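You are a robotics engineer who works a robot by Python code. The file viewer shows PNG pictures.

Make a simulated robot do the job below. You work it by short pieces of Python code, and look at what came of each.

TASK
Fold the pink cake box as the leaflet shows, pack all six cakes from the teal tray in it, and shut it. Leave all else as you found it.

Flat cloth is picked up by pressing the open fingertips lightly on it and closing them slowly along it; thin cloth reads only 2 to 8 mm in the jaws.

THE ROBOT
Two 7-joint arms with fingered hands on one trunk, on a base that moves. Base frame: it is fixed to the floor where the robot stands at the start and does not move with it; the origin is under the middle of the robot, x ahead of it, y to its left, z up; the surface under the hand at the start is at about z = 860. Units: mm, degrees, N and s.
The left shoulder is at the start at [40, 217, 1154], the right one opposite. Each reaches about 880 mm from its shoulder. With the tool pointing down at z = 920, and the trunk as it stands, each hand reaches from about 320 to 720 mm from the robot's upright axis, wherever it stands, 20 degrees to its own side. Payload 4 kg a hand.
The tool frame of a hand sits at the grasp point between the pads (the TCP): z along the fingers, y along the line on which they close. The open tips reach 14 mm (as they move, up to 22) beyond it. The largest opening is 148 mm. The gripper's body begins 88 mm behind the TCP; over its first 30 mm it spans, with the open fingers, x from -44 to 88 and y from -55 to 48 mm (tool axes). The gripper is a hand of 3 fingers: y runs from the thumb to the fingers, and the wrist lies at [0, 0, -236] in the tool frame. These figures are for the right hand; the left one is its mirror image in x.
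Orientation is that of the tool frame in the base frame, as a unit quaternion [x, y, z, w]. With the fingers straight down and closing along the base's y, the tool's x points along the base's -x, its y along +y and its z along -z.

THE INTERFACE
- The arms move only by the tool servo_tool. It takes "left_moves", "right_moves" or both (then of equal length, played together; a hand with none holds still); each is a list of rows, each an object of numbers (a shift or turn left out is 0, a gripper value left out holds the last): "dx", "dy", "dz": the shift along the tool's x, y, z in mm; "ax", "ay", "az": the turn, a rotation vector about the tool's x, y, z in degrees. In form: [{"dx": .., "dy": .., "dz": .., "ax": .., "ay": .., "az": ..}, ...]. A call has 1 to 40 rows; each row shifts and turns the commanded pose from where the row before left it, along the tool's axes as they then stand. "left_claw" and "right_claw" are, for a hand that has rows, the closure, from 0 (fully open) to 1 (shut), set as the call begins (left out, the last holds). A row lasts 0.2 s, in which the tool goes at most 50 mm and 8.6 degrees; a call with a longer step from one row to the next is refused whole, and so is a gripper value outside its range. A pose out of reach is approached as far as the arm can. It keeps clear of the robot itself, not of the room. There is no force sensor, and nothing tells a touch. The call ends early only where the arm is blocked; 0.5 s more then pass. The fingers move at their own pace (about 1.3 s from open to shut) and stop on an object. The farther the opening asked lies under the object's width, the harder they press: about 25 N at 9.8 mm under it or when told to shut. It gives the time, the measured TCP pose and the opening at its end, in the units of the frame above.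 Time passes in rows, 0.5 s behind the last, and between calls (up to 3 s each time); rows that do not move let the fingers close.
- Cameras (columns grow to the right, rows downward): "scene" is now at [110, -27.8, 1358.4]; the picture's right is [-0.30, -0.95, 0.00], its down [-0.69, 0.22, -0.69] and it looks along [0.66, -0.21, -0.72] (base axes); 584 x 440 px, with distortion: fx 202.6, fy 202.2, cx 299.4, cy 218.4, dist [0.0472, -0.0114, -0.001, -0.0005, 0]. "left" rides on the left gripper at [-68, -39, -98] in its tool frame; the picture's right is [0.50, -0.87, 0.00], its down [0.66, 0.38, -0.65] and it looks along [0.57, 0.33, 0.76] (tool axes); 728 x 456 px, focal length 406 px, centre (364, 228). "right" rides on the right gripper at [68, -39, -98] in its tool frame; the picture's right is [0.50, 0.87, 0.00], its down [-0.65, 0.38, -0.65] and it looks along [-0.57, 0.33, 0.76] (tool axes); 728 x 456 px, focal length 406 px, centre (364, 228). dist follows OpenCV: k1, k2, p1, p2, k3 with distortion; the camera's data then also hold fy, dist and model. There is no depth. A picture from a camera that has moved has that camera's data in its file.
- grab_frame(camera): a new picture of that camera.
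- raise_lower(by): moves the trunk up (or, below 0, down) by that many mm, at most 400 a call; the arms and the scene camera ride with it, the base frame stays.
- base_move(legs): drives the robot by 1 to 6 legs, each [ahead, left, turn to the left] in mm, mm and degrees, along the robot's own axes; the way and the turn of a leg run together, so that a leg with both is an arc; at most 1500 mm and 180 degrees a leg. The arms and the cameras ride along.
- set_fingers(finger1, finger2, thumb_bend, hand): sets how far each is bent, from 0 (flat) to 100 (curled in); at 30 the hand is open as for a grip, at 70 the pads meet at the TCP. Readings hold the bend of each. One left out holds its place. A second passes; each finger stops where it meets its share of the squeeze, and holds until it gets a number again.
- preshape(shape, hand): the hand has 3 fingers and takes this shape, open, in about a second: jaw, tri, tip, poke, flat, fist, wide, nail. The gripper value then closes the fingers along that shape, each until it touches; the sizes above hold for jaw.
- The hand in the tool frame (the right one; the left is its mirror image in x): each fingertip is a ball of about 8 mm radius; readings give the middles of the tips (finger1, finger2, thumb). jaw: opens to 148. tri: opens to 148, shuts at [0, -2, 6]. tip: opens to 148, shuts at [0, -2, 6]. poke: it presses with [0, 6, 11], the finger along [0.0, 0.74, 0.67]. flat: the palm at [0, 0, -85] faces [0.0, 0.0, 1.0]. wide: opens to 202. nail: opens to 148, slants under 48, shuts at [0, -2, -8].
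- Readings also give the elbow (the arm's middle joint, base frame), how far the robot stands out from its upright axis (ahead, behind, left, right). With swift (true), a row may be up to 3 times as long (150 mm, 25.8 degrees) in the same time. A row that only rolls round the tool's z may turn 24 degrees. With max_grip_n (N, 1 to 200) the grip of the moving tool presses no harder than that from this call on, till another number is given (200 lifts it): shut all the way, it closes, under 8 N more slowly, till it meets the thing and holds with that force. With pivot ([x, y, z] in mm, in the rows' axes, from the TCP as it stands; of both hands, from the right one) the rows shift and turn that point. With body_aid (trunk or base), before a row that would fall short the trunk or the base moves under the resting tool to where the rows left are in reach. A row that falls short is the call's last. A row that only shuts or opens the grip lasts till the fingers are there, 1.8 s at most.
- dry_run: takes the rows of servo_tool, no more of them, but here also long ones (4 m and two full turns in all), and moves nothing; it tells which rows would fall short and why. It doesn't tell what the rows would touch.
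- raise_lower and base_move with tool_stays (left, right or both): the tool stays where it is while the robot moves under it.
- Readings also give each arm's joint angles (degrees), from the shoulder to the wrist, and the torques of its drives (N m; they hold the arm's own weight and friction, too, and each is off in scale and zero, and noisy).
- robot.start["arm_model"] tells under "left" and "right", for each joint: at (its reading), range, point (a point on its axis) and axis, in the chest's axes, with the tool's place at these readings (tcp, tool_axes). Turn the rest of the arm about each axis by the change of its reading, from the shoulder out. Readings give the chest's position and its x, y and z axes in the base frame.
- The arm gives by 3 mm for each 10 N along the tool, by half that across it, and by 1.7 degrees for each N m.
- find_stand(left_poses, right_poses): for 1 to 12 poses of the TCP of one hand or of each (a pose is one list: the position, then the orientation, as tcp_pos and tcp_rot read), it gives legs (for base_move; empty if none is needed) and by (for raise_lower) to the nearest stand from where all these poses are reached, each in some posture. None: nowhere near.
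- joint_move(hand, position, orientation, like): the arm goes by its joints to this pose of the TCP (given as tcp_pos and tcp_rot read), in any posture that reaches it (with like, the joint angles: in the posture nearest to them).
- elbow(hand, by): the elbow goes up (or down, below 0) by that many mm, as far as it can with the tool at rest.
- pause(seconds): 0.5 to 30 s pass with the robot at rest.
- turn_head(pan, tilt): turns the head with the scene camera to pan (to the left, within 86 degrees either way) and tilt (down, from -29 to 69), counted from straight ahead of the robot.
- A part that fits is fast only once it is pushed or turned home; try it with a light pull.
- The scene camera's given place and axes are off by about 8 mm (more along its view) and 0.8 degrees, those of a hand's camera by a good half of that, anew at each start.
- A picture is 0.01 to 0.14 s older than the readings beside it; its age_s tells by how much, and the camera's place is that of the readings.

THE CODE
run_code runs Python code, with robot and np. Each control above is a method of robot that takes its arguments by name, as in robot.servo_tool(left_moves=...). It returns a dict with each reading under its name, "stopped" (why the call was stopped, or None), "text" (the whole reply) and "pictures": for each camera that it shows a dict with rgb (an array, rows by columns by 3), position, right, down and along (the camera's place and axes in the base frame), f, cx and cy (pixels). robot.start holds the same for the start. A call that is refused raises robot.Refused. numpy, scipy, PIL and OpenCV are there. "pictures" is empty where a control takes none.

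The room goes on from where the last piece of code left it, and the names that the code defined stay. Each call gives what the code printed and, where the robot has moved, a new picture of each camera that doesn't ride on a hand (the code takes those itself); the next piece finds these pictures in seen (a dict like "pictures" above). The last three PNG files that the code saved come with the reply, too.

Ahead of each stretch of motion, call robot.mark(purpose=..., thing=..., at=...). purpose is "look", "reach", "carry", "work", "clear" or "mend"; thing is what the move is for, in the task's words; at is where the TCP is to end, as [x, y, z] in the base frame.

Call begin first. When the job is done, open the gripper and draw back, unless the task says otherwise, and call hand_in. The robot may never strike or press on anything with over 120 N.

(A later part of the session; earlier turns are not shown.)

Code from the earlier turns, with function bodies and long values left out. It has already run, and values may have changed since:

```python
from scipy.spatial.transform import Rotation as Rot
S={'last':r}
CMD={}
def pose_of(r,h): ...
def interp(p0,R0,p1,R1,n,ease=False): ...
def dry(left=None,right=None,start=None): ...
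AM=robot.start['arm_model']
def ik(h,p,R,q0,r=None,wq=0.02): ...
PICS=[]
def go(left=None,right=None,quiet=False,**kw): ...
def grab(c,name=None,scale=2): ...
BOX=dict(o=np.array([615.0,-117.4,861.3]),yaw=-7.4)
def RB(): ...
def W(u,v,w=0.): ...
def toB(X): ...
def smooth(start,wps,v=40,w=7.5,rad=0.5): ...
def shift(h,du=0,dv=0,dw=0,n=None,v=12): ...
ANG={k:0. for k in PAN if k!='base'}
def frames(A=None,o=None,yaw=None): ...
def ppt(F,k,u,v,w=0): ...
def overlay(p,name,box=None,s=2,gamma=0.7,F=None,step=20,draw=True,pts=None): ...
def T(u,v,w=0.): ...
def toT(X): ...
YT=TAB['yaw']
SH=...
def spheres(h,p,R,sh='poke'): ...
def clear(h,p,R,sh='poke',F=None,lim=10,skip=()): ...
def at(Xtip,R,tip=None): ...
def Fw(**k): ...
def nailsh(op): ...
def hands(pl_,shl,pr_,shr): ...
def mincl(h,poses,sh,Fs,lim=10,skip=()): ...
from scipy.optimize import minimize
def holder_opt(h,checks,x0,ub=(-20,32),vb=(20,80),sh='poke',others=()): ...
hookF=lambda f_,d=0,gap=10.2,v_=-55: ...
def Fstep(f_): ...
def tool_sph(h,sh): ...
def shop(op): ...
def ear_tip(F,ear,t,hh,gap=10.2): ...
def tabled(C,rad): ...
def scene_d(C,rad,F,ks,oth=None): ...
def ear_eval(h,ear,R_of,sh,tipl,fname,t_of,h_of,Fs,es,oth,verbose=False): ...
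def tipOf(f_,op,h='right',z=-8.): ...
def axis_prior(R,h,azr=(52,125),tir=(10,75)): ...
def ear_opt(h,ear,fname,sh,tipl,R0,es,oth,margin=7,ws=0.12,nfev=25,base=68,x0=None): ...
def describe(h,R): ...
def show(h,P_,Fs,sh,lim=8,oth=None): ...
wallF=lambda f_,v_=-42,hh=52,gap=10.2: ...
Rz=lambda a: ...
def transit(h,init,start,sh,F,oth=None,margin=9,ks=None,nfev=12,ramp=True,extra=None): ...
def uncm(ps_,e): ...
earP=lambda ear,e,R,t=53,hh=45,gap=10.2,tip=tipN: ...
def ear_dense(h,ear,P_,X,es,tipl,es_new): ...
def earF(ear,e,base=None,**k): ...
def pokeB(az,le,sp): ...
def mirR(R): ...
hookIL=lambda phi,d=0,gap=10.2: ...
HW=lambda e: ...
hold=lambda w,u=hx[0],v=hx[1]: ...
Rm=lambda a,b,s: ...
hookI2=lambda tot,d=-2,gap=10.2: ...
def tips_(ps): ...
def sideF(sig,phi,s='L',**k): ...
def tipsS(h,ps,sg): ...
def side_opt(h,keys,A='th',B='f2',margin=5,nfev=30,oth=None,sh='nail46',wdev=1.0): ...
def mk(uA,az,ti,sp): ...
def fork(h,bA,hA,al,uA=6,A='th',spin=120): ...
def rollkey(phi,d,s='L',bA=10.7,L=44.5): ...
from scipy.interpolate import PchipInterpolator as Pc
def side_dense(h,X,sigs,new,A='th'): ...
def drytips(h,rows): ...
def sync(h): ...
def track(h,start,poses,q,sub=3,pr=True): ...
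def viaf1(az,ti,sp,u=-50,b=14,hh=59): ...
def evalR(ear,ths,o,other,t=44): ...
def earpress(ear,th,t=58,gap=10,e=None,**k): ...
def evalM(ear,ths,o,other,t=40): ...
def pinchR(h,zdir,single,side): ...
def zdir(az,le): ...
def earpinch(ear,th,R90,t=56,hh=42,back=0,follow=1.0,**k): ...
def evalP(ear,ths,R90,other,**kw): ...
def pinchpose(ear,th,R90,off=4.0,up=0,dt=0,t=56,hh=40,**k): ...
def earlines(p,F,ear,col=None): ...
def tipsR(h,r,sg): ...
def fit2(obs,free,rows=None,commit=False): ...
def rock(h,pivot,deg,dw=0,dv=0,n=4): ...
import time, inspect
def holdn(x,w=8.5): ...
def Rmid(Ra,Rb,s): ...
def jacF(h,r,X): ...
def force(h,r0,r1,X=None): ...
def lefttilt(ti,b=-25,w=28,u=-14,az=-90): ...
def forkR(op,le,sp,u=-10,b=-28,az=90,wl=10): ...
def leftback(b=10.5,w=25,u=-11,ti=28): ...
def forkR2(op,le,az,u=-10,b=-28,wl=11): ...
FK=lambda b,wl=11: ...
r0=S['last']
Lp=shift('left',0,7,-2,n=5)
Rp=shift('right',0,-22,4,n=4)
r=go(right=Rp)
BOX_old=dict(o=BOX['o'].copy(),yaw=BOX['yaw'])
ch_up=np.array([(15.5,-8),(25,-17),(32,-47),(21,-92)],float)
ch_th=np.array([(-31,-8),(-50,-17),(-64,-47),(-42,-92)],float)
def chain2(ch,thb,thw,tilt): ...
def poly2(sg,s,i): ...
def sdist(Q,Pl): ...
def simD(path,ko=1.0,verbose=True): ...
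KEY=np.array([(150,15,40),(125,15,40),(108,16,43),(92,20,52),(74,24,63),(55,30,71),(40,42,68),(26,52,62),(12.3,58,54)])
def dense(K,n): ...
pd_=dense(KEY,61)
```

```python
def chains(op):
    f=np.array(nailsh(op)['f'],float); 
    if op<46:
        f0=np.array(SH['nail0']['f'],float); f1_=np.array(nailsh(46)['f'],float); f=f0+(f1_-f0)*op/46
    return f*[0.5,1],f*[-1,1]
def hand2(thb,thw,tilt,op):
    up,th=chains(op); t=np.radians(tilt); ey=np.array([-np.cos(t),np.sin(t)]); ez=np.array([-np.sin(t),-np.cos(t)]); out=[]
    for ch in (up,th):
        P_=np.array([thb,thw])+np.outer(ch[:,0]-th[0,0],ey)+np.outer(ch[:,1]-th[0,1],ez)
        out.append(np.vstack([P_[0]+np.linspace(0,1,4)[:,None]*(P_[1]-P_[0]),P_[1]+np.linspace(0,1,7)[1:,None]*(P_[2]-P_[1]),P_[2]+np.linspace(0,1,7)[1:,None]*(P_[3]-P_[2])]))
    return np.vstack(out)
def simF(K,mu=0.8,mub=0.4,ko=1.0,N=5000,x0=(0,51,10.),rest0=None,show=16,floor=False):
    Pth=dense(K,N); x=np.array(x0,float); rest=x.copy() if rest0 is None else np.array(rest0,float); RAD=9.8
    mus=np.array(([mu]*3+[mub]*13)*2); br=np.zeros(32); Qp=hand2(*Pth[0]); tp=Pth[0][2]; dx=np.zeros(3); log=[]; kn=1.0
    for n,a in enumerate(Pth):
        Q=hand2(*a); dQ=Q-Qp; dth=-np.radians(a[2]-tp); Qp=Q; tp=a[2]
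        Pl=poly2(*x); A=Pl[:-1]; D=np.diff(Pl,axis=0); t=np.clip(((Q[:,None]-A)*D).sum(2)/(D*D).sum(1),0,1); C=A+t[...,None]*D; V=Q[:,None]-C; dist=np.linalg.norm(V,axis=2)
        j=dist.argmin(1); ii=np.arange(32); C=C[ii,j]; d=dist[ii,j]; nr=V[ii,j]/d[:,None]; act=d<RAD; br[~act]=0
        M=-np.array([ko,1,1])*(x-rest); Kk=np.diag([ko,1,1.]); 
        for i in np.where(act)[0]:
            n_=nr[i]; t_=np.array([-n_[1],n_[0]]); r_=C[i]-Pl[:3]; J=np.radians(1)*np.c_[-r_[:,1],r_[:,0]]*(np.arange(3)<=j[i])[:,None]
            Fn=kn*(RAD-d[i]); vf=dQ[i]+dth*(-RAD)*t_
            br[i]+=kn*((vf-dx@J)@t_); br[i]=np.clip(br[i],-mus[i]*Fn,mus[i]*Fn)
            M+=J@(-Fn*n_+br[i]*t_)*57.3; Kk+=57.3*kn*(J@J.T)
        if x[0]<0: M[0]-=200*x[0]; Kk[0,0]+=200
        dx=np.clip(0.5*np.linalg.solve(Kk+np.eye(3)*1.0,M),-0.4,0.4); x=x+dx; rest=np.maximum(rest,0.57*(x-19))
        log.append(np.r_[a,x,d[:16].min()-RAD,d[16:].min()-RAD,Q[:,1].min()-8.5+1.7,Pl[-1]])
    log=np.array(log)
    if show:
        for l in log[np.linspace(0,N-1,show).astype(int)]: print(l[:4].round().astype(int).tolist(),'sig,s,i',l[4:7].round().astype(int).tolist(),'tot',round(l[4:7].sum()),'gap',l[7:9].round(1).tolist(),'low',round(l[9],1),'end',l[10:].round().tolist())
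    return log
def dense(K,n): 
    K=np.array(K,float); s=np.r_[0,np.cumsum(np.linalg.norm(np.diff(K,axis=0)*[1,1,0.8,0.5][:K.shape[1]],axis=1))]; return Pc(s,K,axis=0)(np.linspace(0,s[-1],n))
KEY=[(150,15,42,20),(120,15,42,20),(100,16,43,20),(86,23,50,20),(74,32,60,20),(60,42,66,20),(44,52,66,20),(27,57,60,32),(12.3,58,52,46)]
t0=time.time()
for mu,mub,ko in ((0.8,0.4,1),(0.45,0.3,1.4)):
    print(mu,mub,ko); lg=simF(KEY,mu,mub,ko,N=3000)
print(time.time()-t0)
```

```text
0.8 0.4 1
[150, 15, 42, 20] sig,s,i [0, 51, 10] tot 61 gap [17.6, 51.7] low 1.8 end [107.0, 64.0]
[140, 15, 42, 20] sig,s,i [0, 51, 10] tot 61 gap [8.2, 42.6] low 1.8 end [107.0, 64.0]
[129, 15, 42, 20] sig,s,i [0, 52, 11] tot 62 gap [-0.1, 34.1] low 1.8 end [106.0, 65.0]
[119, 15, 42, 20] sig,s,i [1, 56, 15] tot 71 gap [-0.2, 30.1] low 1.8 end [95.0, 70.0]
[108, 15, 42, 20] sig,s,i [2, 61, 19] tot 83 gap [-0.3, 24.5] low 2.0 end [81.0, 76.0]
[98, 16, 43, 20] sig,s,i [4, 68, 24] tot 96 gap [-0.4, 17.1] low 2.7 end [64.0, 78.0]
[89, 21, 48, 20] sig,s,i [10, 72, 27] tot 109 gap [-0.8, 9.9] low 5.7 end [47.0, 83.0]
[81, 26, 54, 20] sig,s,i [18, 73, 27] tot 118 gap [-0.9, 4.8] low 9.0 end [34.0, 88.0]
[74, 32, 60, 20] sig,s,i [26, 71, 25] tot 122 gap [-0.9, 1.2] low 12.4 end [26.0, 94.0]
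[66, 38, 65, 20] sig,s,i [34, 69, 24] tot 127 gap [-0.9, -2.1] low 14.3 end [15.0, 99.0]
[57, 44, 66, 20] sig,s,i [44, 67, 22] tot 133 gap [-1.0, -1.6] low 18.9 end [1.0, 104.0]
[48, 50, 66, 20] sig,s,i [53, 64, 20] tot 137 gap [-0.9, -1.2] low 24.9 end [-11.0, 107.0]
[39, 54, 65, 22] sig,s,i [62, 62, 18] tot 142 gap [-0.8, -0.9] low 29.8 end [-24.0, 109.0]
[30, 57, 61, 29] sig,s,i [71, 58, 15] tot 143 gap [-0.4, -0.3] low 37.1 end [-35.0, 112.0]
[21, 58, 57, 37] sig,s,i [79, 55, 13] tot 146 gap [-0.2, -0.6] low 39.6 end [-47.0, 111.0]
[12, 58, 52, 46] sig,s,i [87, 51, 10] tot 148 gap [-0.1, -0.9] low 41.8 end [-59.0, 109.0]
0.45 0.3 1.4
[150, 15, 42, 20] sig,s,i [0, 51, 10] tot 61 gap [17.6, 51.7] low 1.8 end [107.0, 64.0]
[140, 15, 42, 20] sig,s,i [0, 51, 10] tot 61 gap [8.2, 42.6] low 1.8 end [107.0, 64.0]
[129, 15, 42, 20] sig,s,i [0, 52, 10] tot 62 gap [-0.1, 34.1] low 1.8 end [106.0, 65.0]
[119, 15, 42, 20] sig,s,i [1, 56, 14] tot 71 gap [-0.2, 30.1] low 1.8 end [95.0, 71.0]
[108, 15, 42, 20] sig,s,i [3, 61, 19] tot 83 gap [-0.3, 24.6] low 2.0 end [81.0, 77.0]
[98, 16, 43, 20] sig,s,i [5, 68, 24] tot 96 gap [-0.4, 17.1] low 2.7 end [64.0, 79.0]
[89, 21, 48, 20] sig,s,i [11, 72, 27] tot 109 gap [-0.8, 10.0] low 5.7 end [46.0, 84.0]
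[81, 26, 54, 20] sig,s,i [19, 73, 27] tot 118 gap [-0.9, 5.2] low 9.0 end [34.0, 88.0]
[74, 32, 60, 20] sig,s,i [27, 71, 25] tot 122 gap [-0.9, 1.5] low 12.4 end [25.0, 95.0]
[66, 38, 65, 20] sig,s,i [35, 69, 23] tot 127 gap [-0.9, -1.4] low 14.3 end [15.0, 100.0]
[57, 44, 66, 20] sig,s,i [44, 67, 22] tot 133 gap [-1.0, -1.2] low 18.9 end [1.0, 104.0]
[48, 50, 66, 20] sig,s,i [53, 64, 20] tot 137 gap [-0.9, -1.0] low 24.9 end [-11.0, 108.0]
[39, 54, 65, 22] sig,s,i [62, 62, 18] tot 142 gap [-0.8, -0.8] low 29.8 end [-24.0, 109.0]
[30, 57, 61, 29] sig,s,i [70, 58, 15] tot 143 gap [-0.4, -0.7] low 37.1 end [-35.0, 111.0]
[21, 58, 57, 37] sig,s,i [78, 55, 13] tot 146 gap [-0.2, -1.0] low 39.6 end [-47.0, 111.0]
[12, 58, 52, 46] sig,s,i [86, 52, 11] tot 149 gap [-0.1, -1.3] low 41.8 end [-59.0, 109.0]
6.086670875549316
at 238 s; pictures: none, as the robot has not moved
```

```python
KEY=np.array([(150,15,42,20),(120,15.5,42,20),(102,18,44,20),(88,24,50,20),(75,31.5,60,20),(61,40.5,65,20),(44,50.5,65,20),(27,56,60,32),(12.3,58,52,46)],float)
for off in ((0,0),(3,0),(-3,0),(0,3),(0,-2)):
  for mu,mub,ko in ((0.8,0.4,1),(0.3,0.2,1.4)):
    K=KEY.copy(); K[:-1,:2]+=off; lg=simF(K,mu,mub,ko,N=2000,show=0)
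    print(off,mu,'end',lg[-1,4:7].round().tolist(),'max phi',(lg[:,5]+lg[:,6]).max().round(),'max tot',lg[:,4:7].sum(1).max().round(),'min end w near ears',lg[np.abs(lg[:,10])<12,11].min().round() if (np.abs(lg[:,10])<12).any() else None)
ROLLK=np.array([(12.3,58,52,46),(12.3,58,40,46),(12.3,57,29,46),(12.3,52,20,46),(12.3,42,13,46),(12.3,30,7,46),(12.3,18,3,46)],float)
lg=simF(ROLLK,0.8,0.4,1,N=3000,x0=(87,55,13),rest0=(39,51,10),show=14)
```

```text
(0, 0) 0.8 end [87.0, 51.0, 10.0] max phi 98.0 max tot 148.0 min end w near ears 95.0
(0, 0) 0.3 end [86.0, 52.0, 11.0] max phi 100.0 max tot 149.0 min end w near ears 94.0
(3, 0) 0.8 end [87.0, 51.0, 10.0] max phi 94.0 max tot 148.0 min end w near ears 98.0
(3, 0) 0.3 end [67.0, 133.0, 68.0] max phi 202.0 max tot 268.0 min end w near ears -9.0
(-3, 0) 0.8 end [87.0, 51.0, 10.0] max phi 103.0 max tot 153.0 min end w near ears 91.0
(-3, 0) 0.3 end [86.0, 52.0, 11.0] max phi 104.0 max tot 153.0 min end w near ears 90.0
(0, 3) 0.8 end [87.0, 51.0, 10.0] max phi 96.0 max tot 148.0 min end w near ears 99.0
(0, 3) 0.3 end [59.0, 139.0, 64.0] max phi 206.0 max tot 265.0 min end w near ears -10.0
(0, -2) 0.8 end [87.0, 51.0, 10.0] max phi 100.0 max tot 155.0 min end w near ears 93.0
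(0, -2) 0.3 end [86.0, 52.0, 11.0] max phi 103.0 max tot 155.0 min end w near ears 91.0
[12, 58, 52, 46] sig,s,i [87, 55, 13] tot 154 gap [3.3, -0.6] low 41.8 end [-63.0, 102.0]
[12, 58, 46, 46] sig,s,i [87, 56, 14] tot 157 gap [-0.2, -0.5] low 43.8 end [-64.0, 100.0]
[12, 58, 40, 46] sig,s,i [87, 61, 18] tot 166 gap [-0.3, -0.3] low 46.0 end [-68.0, 89.0]
[12, 58, 33, 46] sig,s,i [87, 66, 22] tot 176 gap [-0.5, -0.1] low 47.9 end [-71.0, 77.0]
[12, 57, 28, 46] sig,s,i [88, 71, 26] tot 185 gap [-0.7, 0.5] low 49.0 end [-71.0, 65.0]
[12, 54, 22, 46] sig,s,i [89, 78, 31] tot 199 gap [-0.9, 2.0] low 47.0 end [-70.0, 49.0]
[12, 50, 18, 46] sig,s,i [91, 85, 36] tot 212 gap [-1.1, 3.7] low 43.5 end [-66.0, 34.0]
[12, 46, 15, 46] sig,s,i [87, 87, 43] tot 216 gap [-1.0, -0.2] low 39.1 end [-57.0, 29.0]
[12, 41, 13, 46] sig,s,i [86, 89, 48] tot 223 gap [-0.9, -0.4] low 34.6 end [-51.0, 23.0]
[12, 37, 10, 46] sig,s,i [85, 90, 53] tot 229 gap [-0.9, -0.6] low 30.0 end [-45.0, 18.0]
[12, 32, 8, 46] sig,s,i [84, 92, 57] tot 233 gap [-0.8, -0.7] low 25.4 end [-41.0, 15.0]
[12, 28, 6, 46] sig,s,i [83, 92, 60] tot 235 gap [-0.7, -0.8] low 20.8 end [-37.0, 13.0]
[12, 23, 4, 46] sig,s,i [82, 93, 62] tot 237 gap [-0.7, -1.0] low 16.0 end [-33.0, 11.0]
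[12, 18, 3, 46] sig,s,i [79, 94, 65] tot 238 gap [-0.6, -1.1] low 11.2 end [-29.0, 11.0]
at 238 s; pictures: none, as the robot has not moved
```

```python
def shp(op):
    up,th=chains(op); a=[tuple(x) for x in th*[-1,1]]; return {'th':a,'f':a}
def scoop(b,w,ti,op,u=0.,yawf=0.,pit=0.):
    """right hand, thumb lowest; pit leans the hand toward the front"""
    R=pokeB(90+yawf,ti,-180); R=Rot.from_rotvec(RB().apply([0,-1,0])*np.radians(pit))*R
    return at(W(u,-(116+b),w),R,np.array([0,chains(op)[1][0,0],-8.3]))
lg=simF(KEY,show=0,N=2000); lgR=simF(ROLLK,N=2000,x0=(87,55,13),rest0=(39,51,10),show=0)
LL=np.vstack([lg[::140],lgR[::250]])
q=np.array([45,50,-45,60,-110,110,90.])
def FR(l): return Fw(oR=l[4],sR=l[5],iR=l[6],eBR=max(83,min(90,l[4])))
holdL=at(W(0,25,9),pokeB(-75,14,100),np.array([0,0,-8.5]))
for l in LL:
    ps=scoop(*l[:4],u=-4); q,e=ik('right',*ps,q,wq=0.05)
    print(l[:4].round().astype(int).tolist(),q.round().astype(int).tolist(),round(e,1),clear('right',*ps,shp(l[3]),F=FR(l),lim=8,skip=('iR','sR','oR')),hands(holdL,'nail0',ps,shp(l[3]))[0])
```

```text
[150, 15, 42, 20] [61, 37, -47, 65, -114, 105, 75] 0.0 {'table:th0': 1.8, 'table:th1': 1.8} 216.0
[139, 15, 42, 20] [61, 36, -47, 66, -115, 105, 77] 0.0 {'table:th0': 1.9, 'table:th1': 1.9} 205.2
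[128, 15, 42, 20] [61, 36, -47, 67, -115, 104, 79] 0.0 {'table:th0': 2.1, 'table:th1': 2.1} 194.4
[117, 16, 42, 20] [60, 35, -47, 68, -115, 104, 80] 0.0 {'table:th0': 2.4, 'table:th1': 2.4} 183.7
[107, 17, 43, 20] [60, 34, -46, 68, -115, 103, 81] 0.0 {'table:th0': 3.4, 'table:th1': 3.4} 173.4
[97, 20, 46, 20] [59, 33, -45, 68, -114, 102, 82] 0.0 {'table:th0': 5.3, 'table:th1': 5.3} 164.1
[87, 24, 50, 20] [58, 33, -42, 67, -111, 102, 80] 0.0 {} 156.1
[79, 29, 57, 20] [55, 32, -39, 65, -107, 101, 77] 0.0 {} 150.2
[71, 34, 62, 20] [54, 31, -36, 64, -104, 101, 76] 0.0 {} 143.7
[62, 40, 65, 20] [53, 30, -35, 64, -102, 100, 76] 0.0 {} 136.1
[52, 46, 65, 20] [53, 29, -35, 65, -103, 99, 78] 0.0 {} 127.4
[43, 51, 65, 20] [53, 28, -35, 66, -103, 99, 80] 0.0 {} 118.6
[33, 54, 62, 26] [55, 28, -36, 69, -105, 98, 83] 0.0 {'fR:f20': 5.4, 'fR:f21': -6.6, 'fR:f22': 3.7} 107.5
[24, 57, 59, 35] [57, 27, -38, 71, -109, 98, 88] 0.0 {'fR:f21': -9.9, 'fR:f22': -3.4} 95.6
[15, 58, 54, 43] [59, 26, -41, 73, -112, 99, 92] 0.0 {'eFR:th0': 7.6, 'eBR:th0': 5.1, 'fR:f21': -9.1, 'fR:f22': -9.3, 'fR:palm': 7.2} 83.1
[12, 58, 52, 46] [60, 26, -42, 73, -114, 99, 94] 0.0 {'eFR:th0': 5.3, 'eBR:th0': 5.4, 'fR:f21': -6.5, 'fR:f22': -9.9, 'fR:palm': 1.4} 79.3
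[12, 58, 42, 46] [65, 25, -48, 75, -120, 102, 98] 0.0 {'eFR:th0': 5.3, 'eBR:th0': 5.7, 'lid:f21': 5.3, 'lid:f22': 5.3, 'fR:f21': 1.7, 'fR:f22': -10.6, 'fR:palm': -13.7} 72.2
[12, 57, 32, 46] [70, 24, -55, 75, -126, 106, 101] 0.0 {'eFR:th0': 5.1, 'eBR:th0': 5.8, 'lid:f21': 6.4, 'lid:f22': 6.4, 'fR:f22': -2.6, 'fR:palm': -18.4, 'fR:wrist': -0.5} 65.6
[12, 54, 23, 46] [74, 21, -61, 74, -131, 109, 103] 0.0 {'eFR:th0': 4.5, 'eBR:th0': 7.2, 'fR:f22': 7.6, 'fR:palm': -6.5, 'fR:wrist': -7.1} 60.0
[12, 48, 17, 46] [76, 19, -66, 73, -134, 111, 103] 0.0 {'eFR:th0': 4.5, 'eBR:th0': 7.6, 'fR:palm': 2.3, 'fR:wrist': -6.4} 57.0
[12, 41, 12, 46] [77, 18, -69, 71, -136, 112, 104] 0.0 {'eFR:th0': 4.5, 'eBR:th0': 3.8, 'tuck:wrist': 7.2, 'fR:palm': 7.9, 'fR:wrist': -3.1} 55.8
[12, 33, 8, 46] [78, 16, -72, 70, -138, 113, 104] 0.0 {'eFR:th0': 4.5, 'eBR:th0': 2.6, 'tuck:wrist': -3.5, 'fR:wrist': 2.9} 55.6
[12, 26, 5, 46] [78, 15, -74, 69, -139, 114, 104] 0.0 {'eFR:th0': 4.5, 'eBR:th0': 1.3, 'tuck:wrist': -9.2, 'fR:wrist': 3.3} 56.0
at 238 s; pictures: none, as the robot has not moved
```

```python
def evalp(uf,yf,pf,pr=False):
    worst={}
    for l in LL[9:]:
        ti=l[2]; sgm=l[4]+l[5]+l[6]
        u=np.interp(l[2] if l[0]<13 else 60,[5,20,45],uf); 
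        ps=scoop(*l[:4],u=u,yawf=np.interp(l[2],[5,20,45],yf),pit=np.interp(l[2],[5,20,45],pf))
        c=clear('right',*ps,shp(l[3]),F=FR(l),lim=12,skip=('iR','sR','oR','eFR','eBR'))
        for k,v_ in c.items(): worst[k]=min(worst.get(k,99),v_)
        if pr: print(l[:4].round().astype(int).tolist(),c)
    return worst
for uf,yf,pf in [((-10,-22,-36),(0,0,0),(8,8,0)),((-8,-22,-38),(0,-5,-10),(10,10,4)),((-8,-25,-42),(0,-5,-12),(12,10,4))]:
    print(uf,yf,pf,evalp(uf,yf,pf))
evalp((-8,-22,-38),(0,-5,-10),(10,10,4),True);
print(toB(ppt(frames(),'fR',265,-166)).round(),toB(ppt(frames(),'fR',210,-166)).round(),toB(ppt(frames(),'fR',160,-138)).round())
```

```text
(-10, -22, -36) (0, 0, 0) (8, 8, 0) {'fR:f21': 7.4, 'fR:f22': 6.3, 'fR:palm': 9.3, 'F:f10': 3.8, 'F:f11': -3.3, 'F:f12': -3.3}
(-8, -22, -38) (0, -5, -10) (10, 10, 4) {'fR:f21': 11.8, 'fR:f22': 11.8, 'F:f10': 6.4, 'F:f11': -3.4, 'F:f12': -3.4}
(-8, -25, -42) (0, -5, -12) (12, 10, 4) {'F:f10': 4.3, 'F:f11': -5.6, 'F:f12': -5.6}
[62, 40, 65, 20] {}
[52, 46, 65, 20] {}
[43, 51, 65, 20] {}
[33, 54, 62, 26] {}
[24, 57, 59, 35] {'fR:f21': 11.8, 'fR:f22': 11.8}
[15, 58, 54, 43] {}
[12, 58, 52, 46] {}
[12, 58, 42, 46] {}
[12, 57, 32, 46] {}
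[12, 54, 23, 46] {'F:f10': 6.4, 'F:f11': 6.4}
[12, 48, 17, 46] {'F:f10': 7.1, 'F:f11': 3.6}
[12, 41, 12, 46] {'F:f10': 10.2, 'F:f11': 0.3, 'F:f12': 4.4}
[12, 33, 8, 46] {'F:f11': -3.4, 'F:f12': -3.4}
[12, 26, 5, 46] {'F:f11': -2.1, 'F:f12': -2.1}
[  19. -153.  178.] [  30. -153.  124.] [  57. -131.   79.]
at 238 s; pictures: none, as the robot has not moved
```

```python
BOX_new=dict(o=BOX['o'].copy(),yaw=BOX['yaw'])
hov=scoop(158,62,42,20,u=-38,yawf=-10,pit=4)
Gn=W(-6,112,20); Rn=RB()
BOX.update(o=BOX_old['o'].copy(),yaw=BOX_old['yaw'])
Go=W(-6,114,20); dR=Rn*Rot.from_euler('z',-1.0,degrees=True)*RB().inv()
pL,RL=CMD['left']
def mv(s):
    G=Rot.from_rotvec(dR.as_rotvec()*s); G=G*Rot.from_rotvec(RB().apply([1,0,0])*np.radians(2.5*s**2))
    return (Go+(Gn-Go)*s+G.apply(pL-Go)+np.array([0,0,2.5*np.sin(np.pi*min(1,s*1.0))**0.5 if 0<s<1 else 0]),G*RL)
ss=[0.5-0.5*np.cos(np.pi*k/9) for k in range(1,10)]
Lp=[CMD['left']]*4+[mv(s) for s in ss]
pR,RR=CMD['right']
print(toB(pR).round(),toB(hov[0]).round(),describe('right',hov[1]))
init=smooth(CMD['right'],[(pR+RB().apply([-8,-25,50]),RR,30),(pR+RB().apply([-30,-70,92]),Rmid(RR,hov[1],0.25),36),(W(-25,-135,112),Rmid(RR,hov[1],0.7),40),hov+(36,)],v=36)
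F=frames()
Rp=transit('right',init,CMD['right'],'nail46',F,oth=spheres('left',*pose_of(S['last'],'left'),'nowL')[1:],margin=14)
print([toB(a[0]).round().tolist() for a in Rp])
dry(left=Lp,right=Rp)
track('left',CMD['left'],Lp[-1:],S['last']['left_joint angles'],sub=6);print(clear('left',*Lp[-1],'nowL',lim=5)); print(toT(spheres('left',*Lp[-1],'nowL')[1][-2]).round())
```

```text
[-6. 52. 26.] [ -12. -206.   68.] (68, 43, -174)
rows 10 max 41 5.3 {'tuck': (4.4, 'wrist', 1), 'hand': (5.8, 'f10', 1), 'fR': (3.2, 'f21', 8), 'iR': (-2.5, 'th0', 10)}
[[-12.0, 45.0, 42.0], [-19.0, 31.0, 72.0], [-31.0, 10.0, 100.0], [-45.0, -17.0, 125.0], [-48.0, -53.0, 133.0], [-45.0, -94.0, 134.0], [-41.0, -133.0, 131.0], [-32.0, -165.0, 114.0], [-21.0, -194.0, 89.0], [-12.0, -206.0, 68.0]]
every row is in reach
left fingertips at the last pose, as now bent (base frame): [[494.0, 44.0, 888.0], [501.0, 0.0, 871.0], [510.0, 42.0, 883.0]]
right fingertips at the last pose, as now bent (base frame): [[397.0, -303.0, 941.0], [466.0, -324.0, 945.0], [421.0, -356.0, 904.0]]
(-99, 25, 120) [97, 33, -116, 76, -72, 66, 39] 0.0 [ 309.  304. 1176.]
{'eBL:f20': -1.1, 'eBL:f21': -1.9, 'fL:f22': -0.4, 'fL:palm': -6.7, 'oL:f20': -3.9, 'oL:f21': -5.1, 'oL:f22': 1.6, 'sL:f21': -4.8, 'sL:f22': 1.3, 'iL:f20': 2.5, 'iL:f21': 1.0, 'iL:f22': 4.9, 'table:f10': 0.6}
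[-135.  263.   72.]
at 238 s; pictures: scene
```

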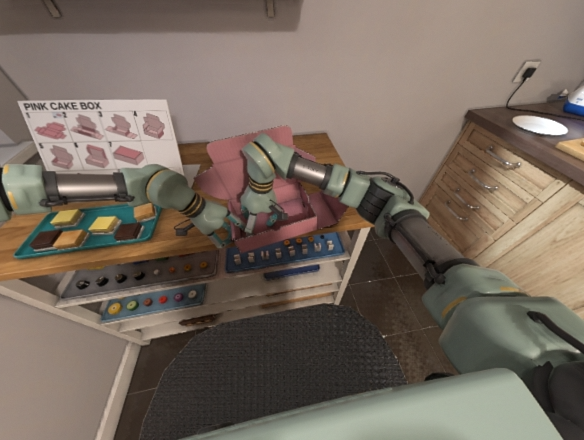

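```python
BOX.update(BOX_new); hov=scoop(160,72,42,20,u=-42,yawf=-10,pit=4); BOX.update(o=BOX_old['o'].copy(),yaw=BOX_old['yaw'])
init=smooth(CMD['right'],[(pR+RB().apply([-6,-22,50]),RR,28),(pR+RB().apply([-42,-65,100]),Rmid(RR,hov[1],0.25),32),(W(-55,-130,128),Rmid(RR,hov[1],0.65),32),hov+(28,)],v=32)
Rp=init; n=max(len(Rp),len(Lp)); print(len(Rp),len(Lp))
sall=[0]*4+ss; bad=False
for i in range(n):
    s=sall[min(i,len(sall)-1)]; G=Rot.from_rotvec(dR.as_rotvec()*s); o_=Go+(Gn-Go)*s+G.apply(BOX['o']+[0,2,6*(1-s)]-Go)
    A=dict(ANG); A['roll']=-3*(1-s); Fi=frames(A,o_,BOX['yaw']+1+np.degrees(G.as_rotvec()[2]))
    c=clear('right',*Rp[min(i,len(Rp)-1)],'nail46' if i<7 else shp(20),F=Fi,lim=12); print(i,toB(Rp[min(i,len(Rp)-1)][0]).round(),c)
    if i>1 and c and min(c.values())<5: bad=True
rr=dry(left=Lp,right=Rp)
if not bad and 'every row' in rr['text']:
    robot.mark(purpose='carry',thing='pink cake box (slide it fully onto the table)',at=Lp[-1][0].round().tolist())
    r=go(left=Lp,right=Rp,right_claw=0.865)
    BOX.update(o=BOX_new['o'].copy(),yaw=BOX_new['yaw'])
    print(tipsR('left',r,1),r['right_fingertips'])
    grab('scene'); overlay(PICS[-1],'a.png',(130,90,360,260),7)
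    grab('right'); overlay(PICS[-1],'b.png',None,2,step=50)
    grab('left'); overlay(PICS[-1],'c.png',None,2,step=50)
```

```text
13 13
0 [-8. 46. 38.] {'F:f11': 10.6, 'tuck:wrist': 3.4}
1 [-11.  36.  62.] {'tuck:wrist': 6.4}
2 [-19.  22.  85.] {}
3 [-34.   4. 105.] {}
4 [-46. -16. 123.] {}
5 [-50. -44. 126.] {}
6 [-52. -75. 127.] {}
7 [ -54. -106.  128.] {}
8 [ -52. -134.  124.] {}
9 [ -42. -155.  112.] {}
10 [ -32. -176.   98.] {}
11 [ -21. -197.   85.] {}
12 [ -16. -207.   78.] {}
every row is in reach
left fingertips at the last pose, as now bent (base frame): [[494.0, 44.0, 888.0], [501.0, 0.0, 871.0], [510.0, 42.0, 883.0]]
right fingertips at the last pose, as now bent (base frame): [[393.0, -304.0, 951.0], [462.0, -326.0, 956.0], [416.0, -358.0, 914.0]]
left [496.1  30.5 874.2] err [-0.3 -2.   0.8] [-0.2 -0.1 -0. ] w 0.8 bend [78.0, 56.0, 59.0] q [97, 34, -116, 78, -73, 65, 40]
right [ 420.4 -332.2  942.8] err [-3.4  0.3  2.9] [-0.   0.4 -0.1] w 19.8 bend [70.0, 70.0, 58.0] q [53, 47, -35, 92, -117, 101, 100]
[[-18.1, 7.3, 27.3], [-3.9, -33.2, 8.9], [-3.3, 7.8, 21.9]] [[15.5, 9.4, -8.4], [-15.9, 9.5, -9.0], [0.1, -17.8, -7.8]]
pic scene 224
pic right 225
pic left 226
at 242 s; pictures: scene, a.png, b.png, c.png
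```

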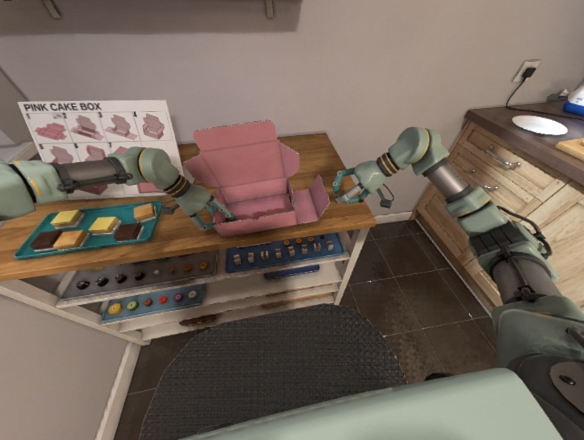

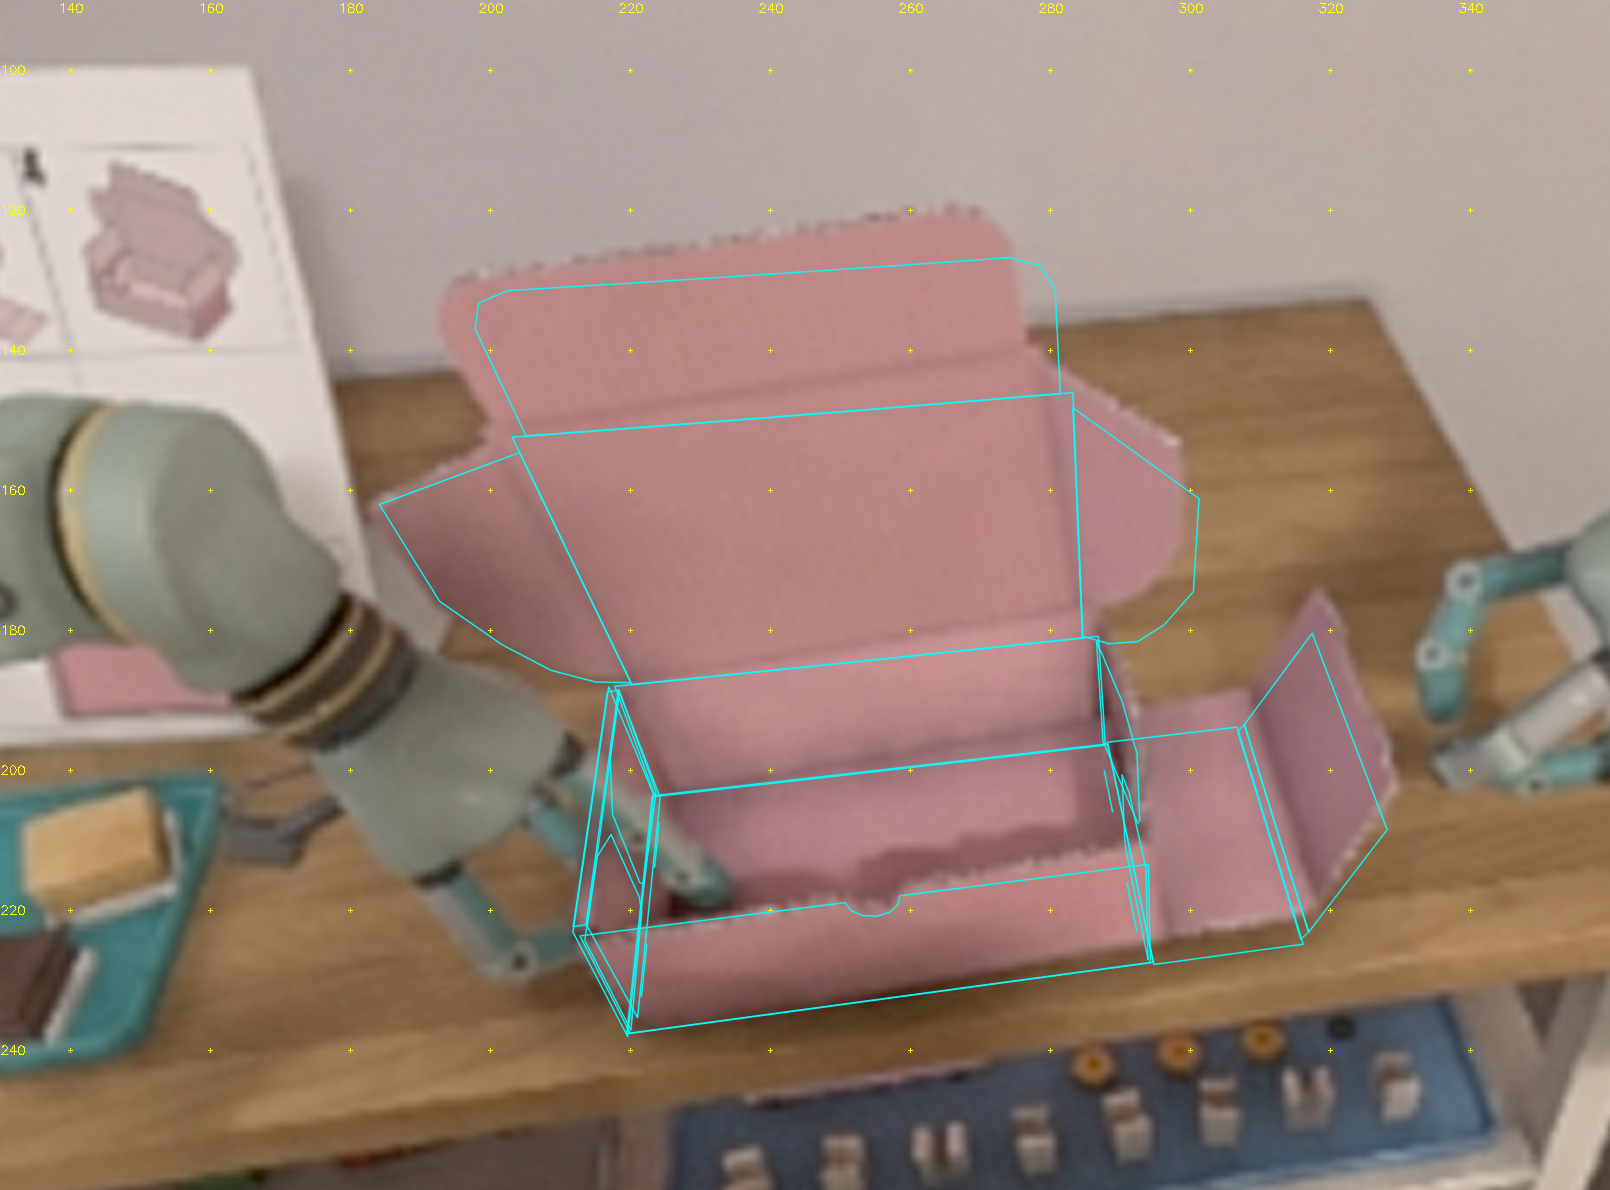

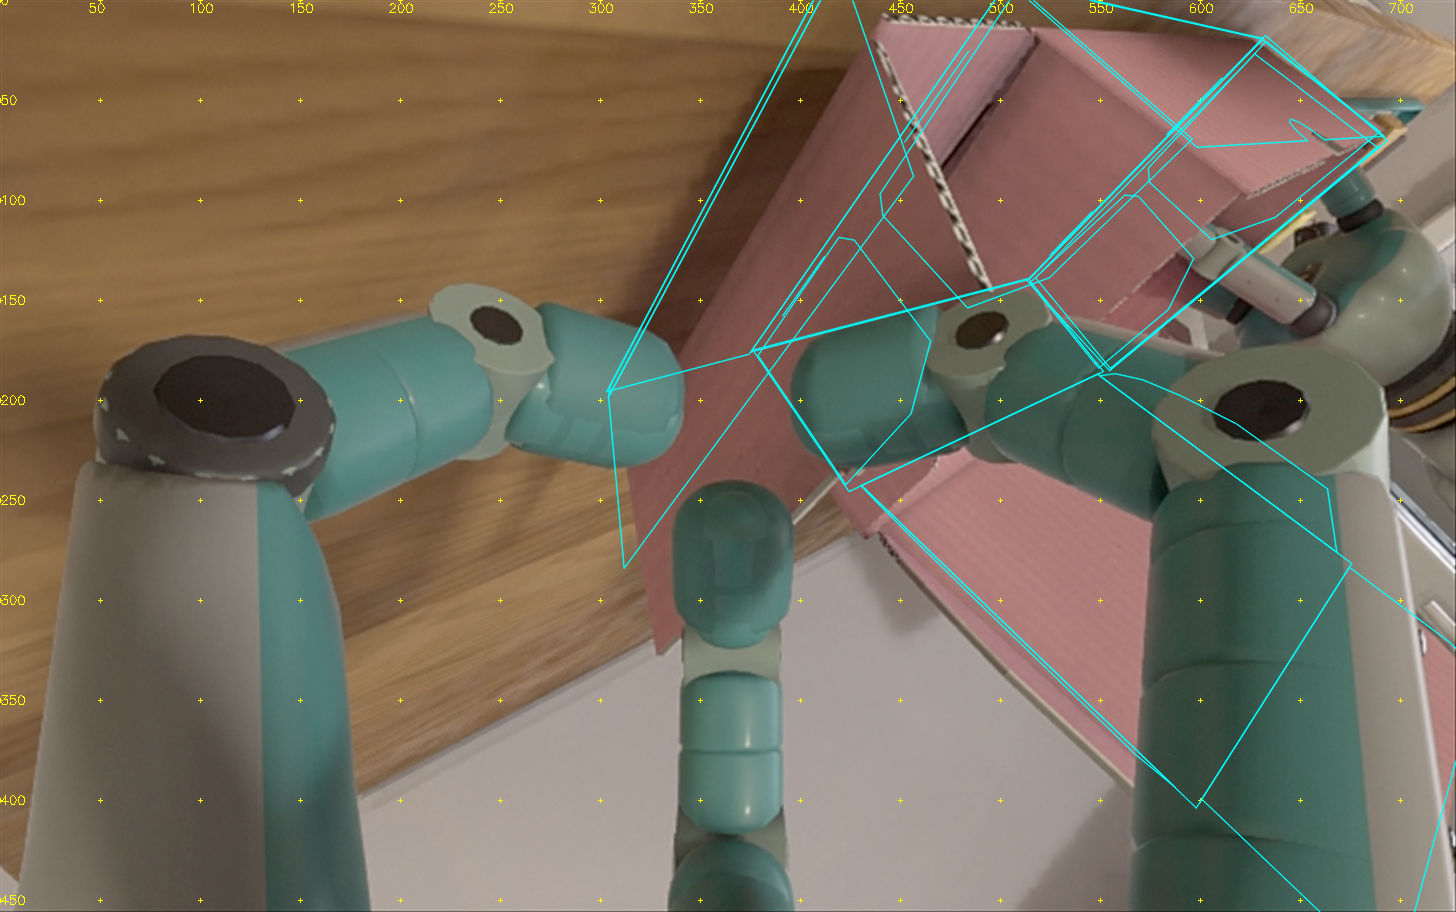

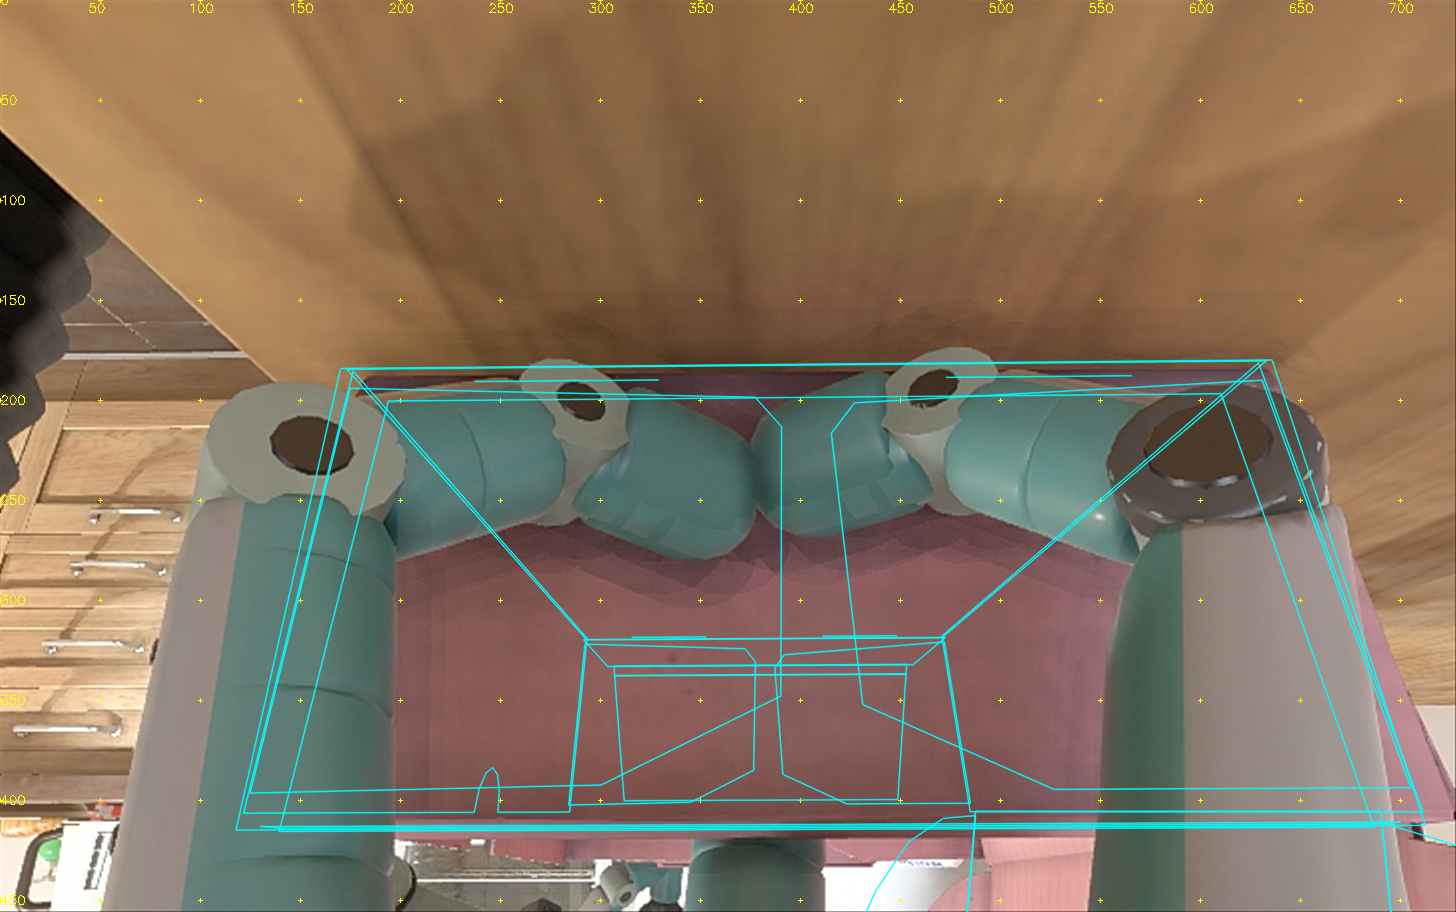

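```python
pL,RL=CMD['left']
Rpress=pokeB(-80,16,108)
up=(pL+RB().apply([-6,2,76]),Rmid(RL,Rpress,0.7))
Lp=[CMD['left'],(pL+RB().apply([0,1,3]),RL)]+interp(pL+RB().apply([0,1,3]),RL,*up,5,ease=True)
F=frames(); print(mincl('left',Lp[1:],'nail46',F,lim=10))
robot.mark(purpose='clear',thing='pink cake box, left side wall',at=up[0].round().tolist())
r=go(left=Lp,left_claw=0.69)
print(tipsR('left',r,1),r['left_shape'],r['left_fingertips'])
grab('scene'); overlay(PICS[-1],'a.png',(130,90,360,260),7)
grab('right'); overlay(PICS[-1],'b.png',None,2,step=50)
grab('left'); overlay(PICS[-1],'c.png',None,2,step=50)
```

```text
{'eFL:f10': 8.6, 'eBL:th0': 7.7, 'oL:th0': 5.0, 'oL:f10': 6.1, 'table:th0': 8.5, 'table:f10': 8.5, 'sL:th0': 6.9, 'sL:f10': 8.4}
left [491.5  33.5 949.3] err [ 0.8 -1.8 -0.1] [-0.1  0.1 -0. ] w 48.1 bend [61.0, 62.0, 49.0] q [109, 33, -119, 84, -78, 71, 47]
right [ 420.9 -332.   942.7] err [-2.9  0.5  2.8] [-0.   0.4 -0.1] w 19.8 bend [70.0, 70.0, 58.0] q [53, 47, -35, 92, -117, 101, 100]
[[-44.3, 16.4, 89.1], [-21.3, -27.6, 104.6], [8.6, 14.8, 91.2]] nail [[-26.7, 14.7, -8.1], [25.3, 16.3, -8.0], [0.1, -30.9, -8.0]]
pic scene 227
pic right 228
pic left 229
at 244 s; pictures: scene, a.png, b.png, c.png
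```

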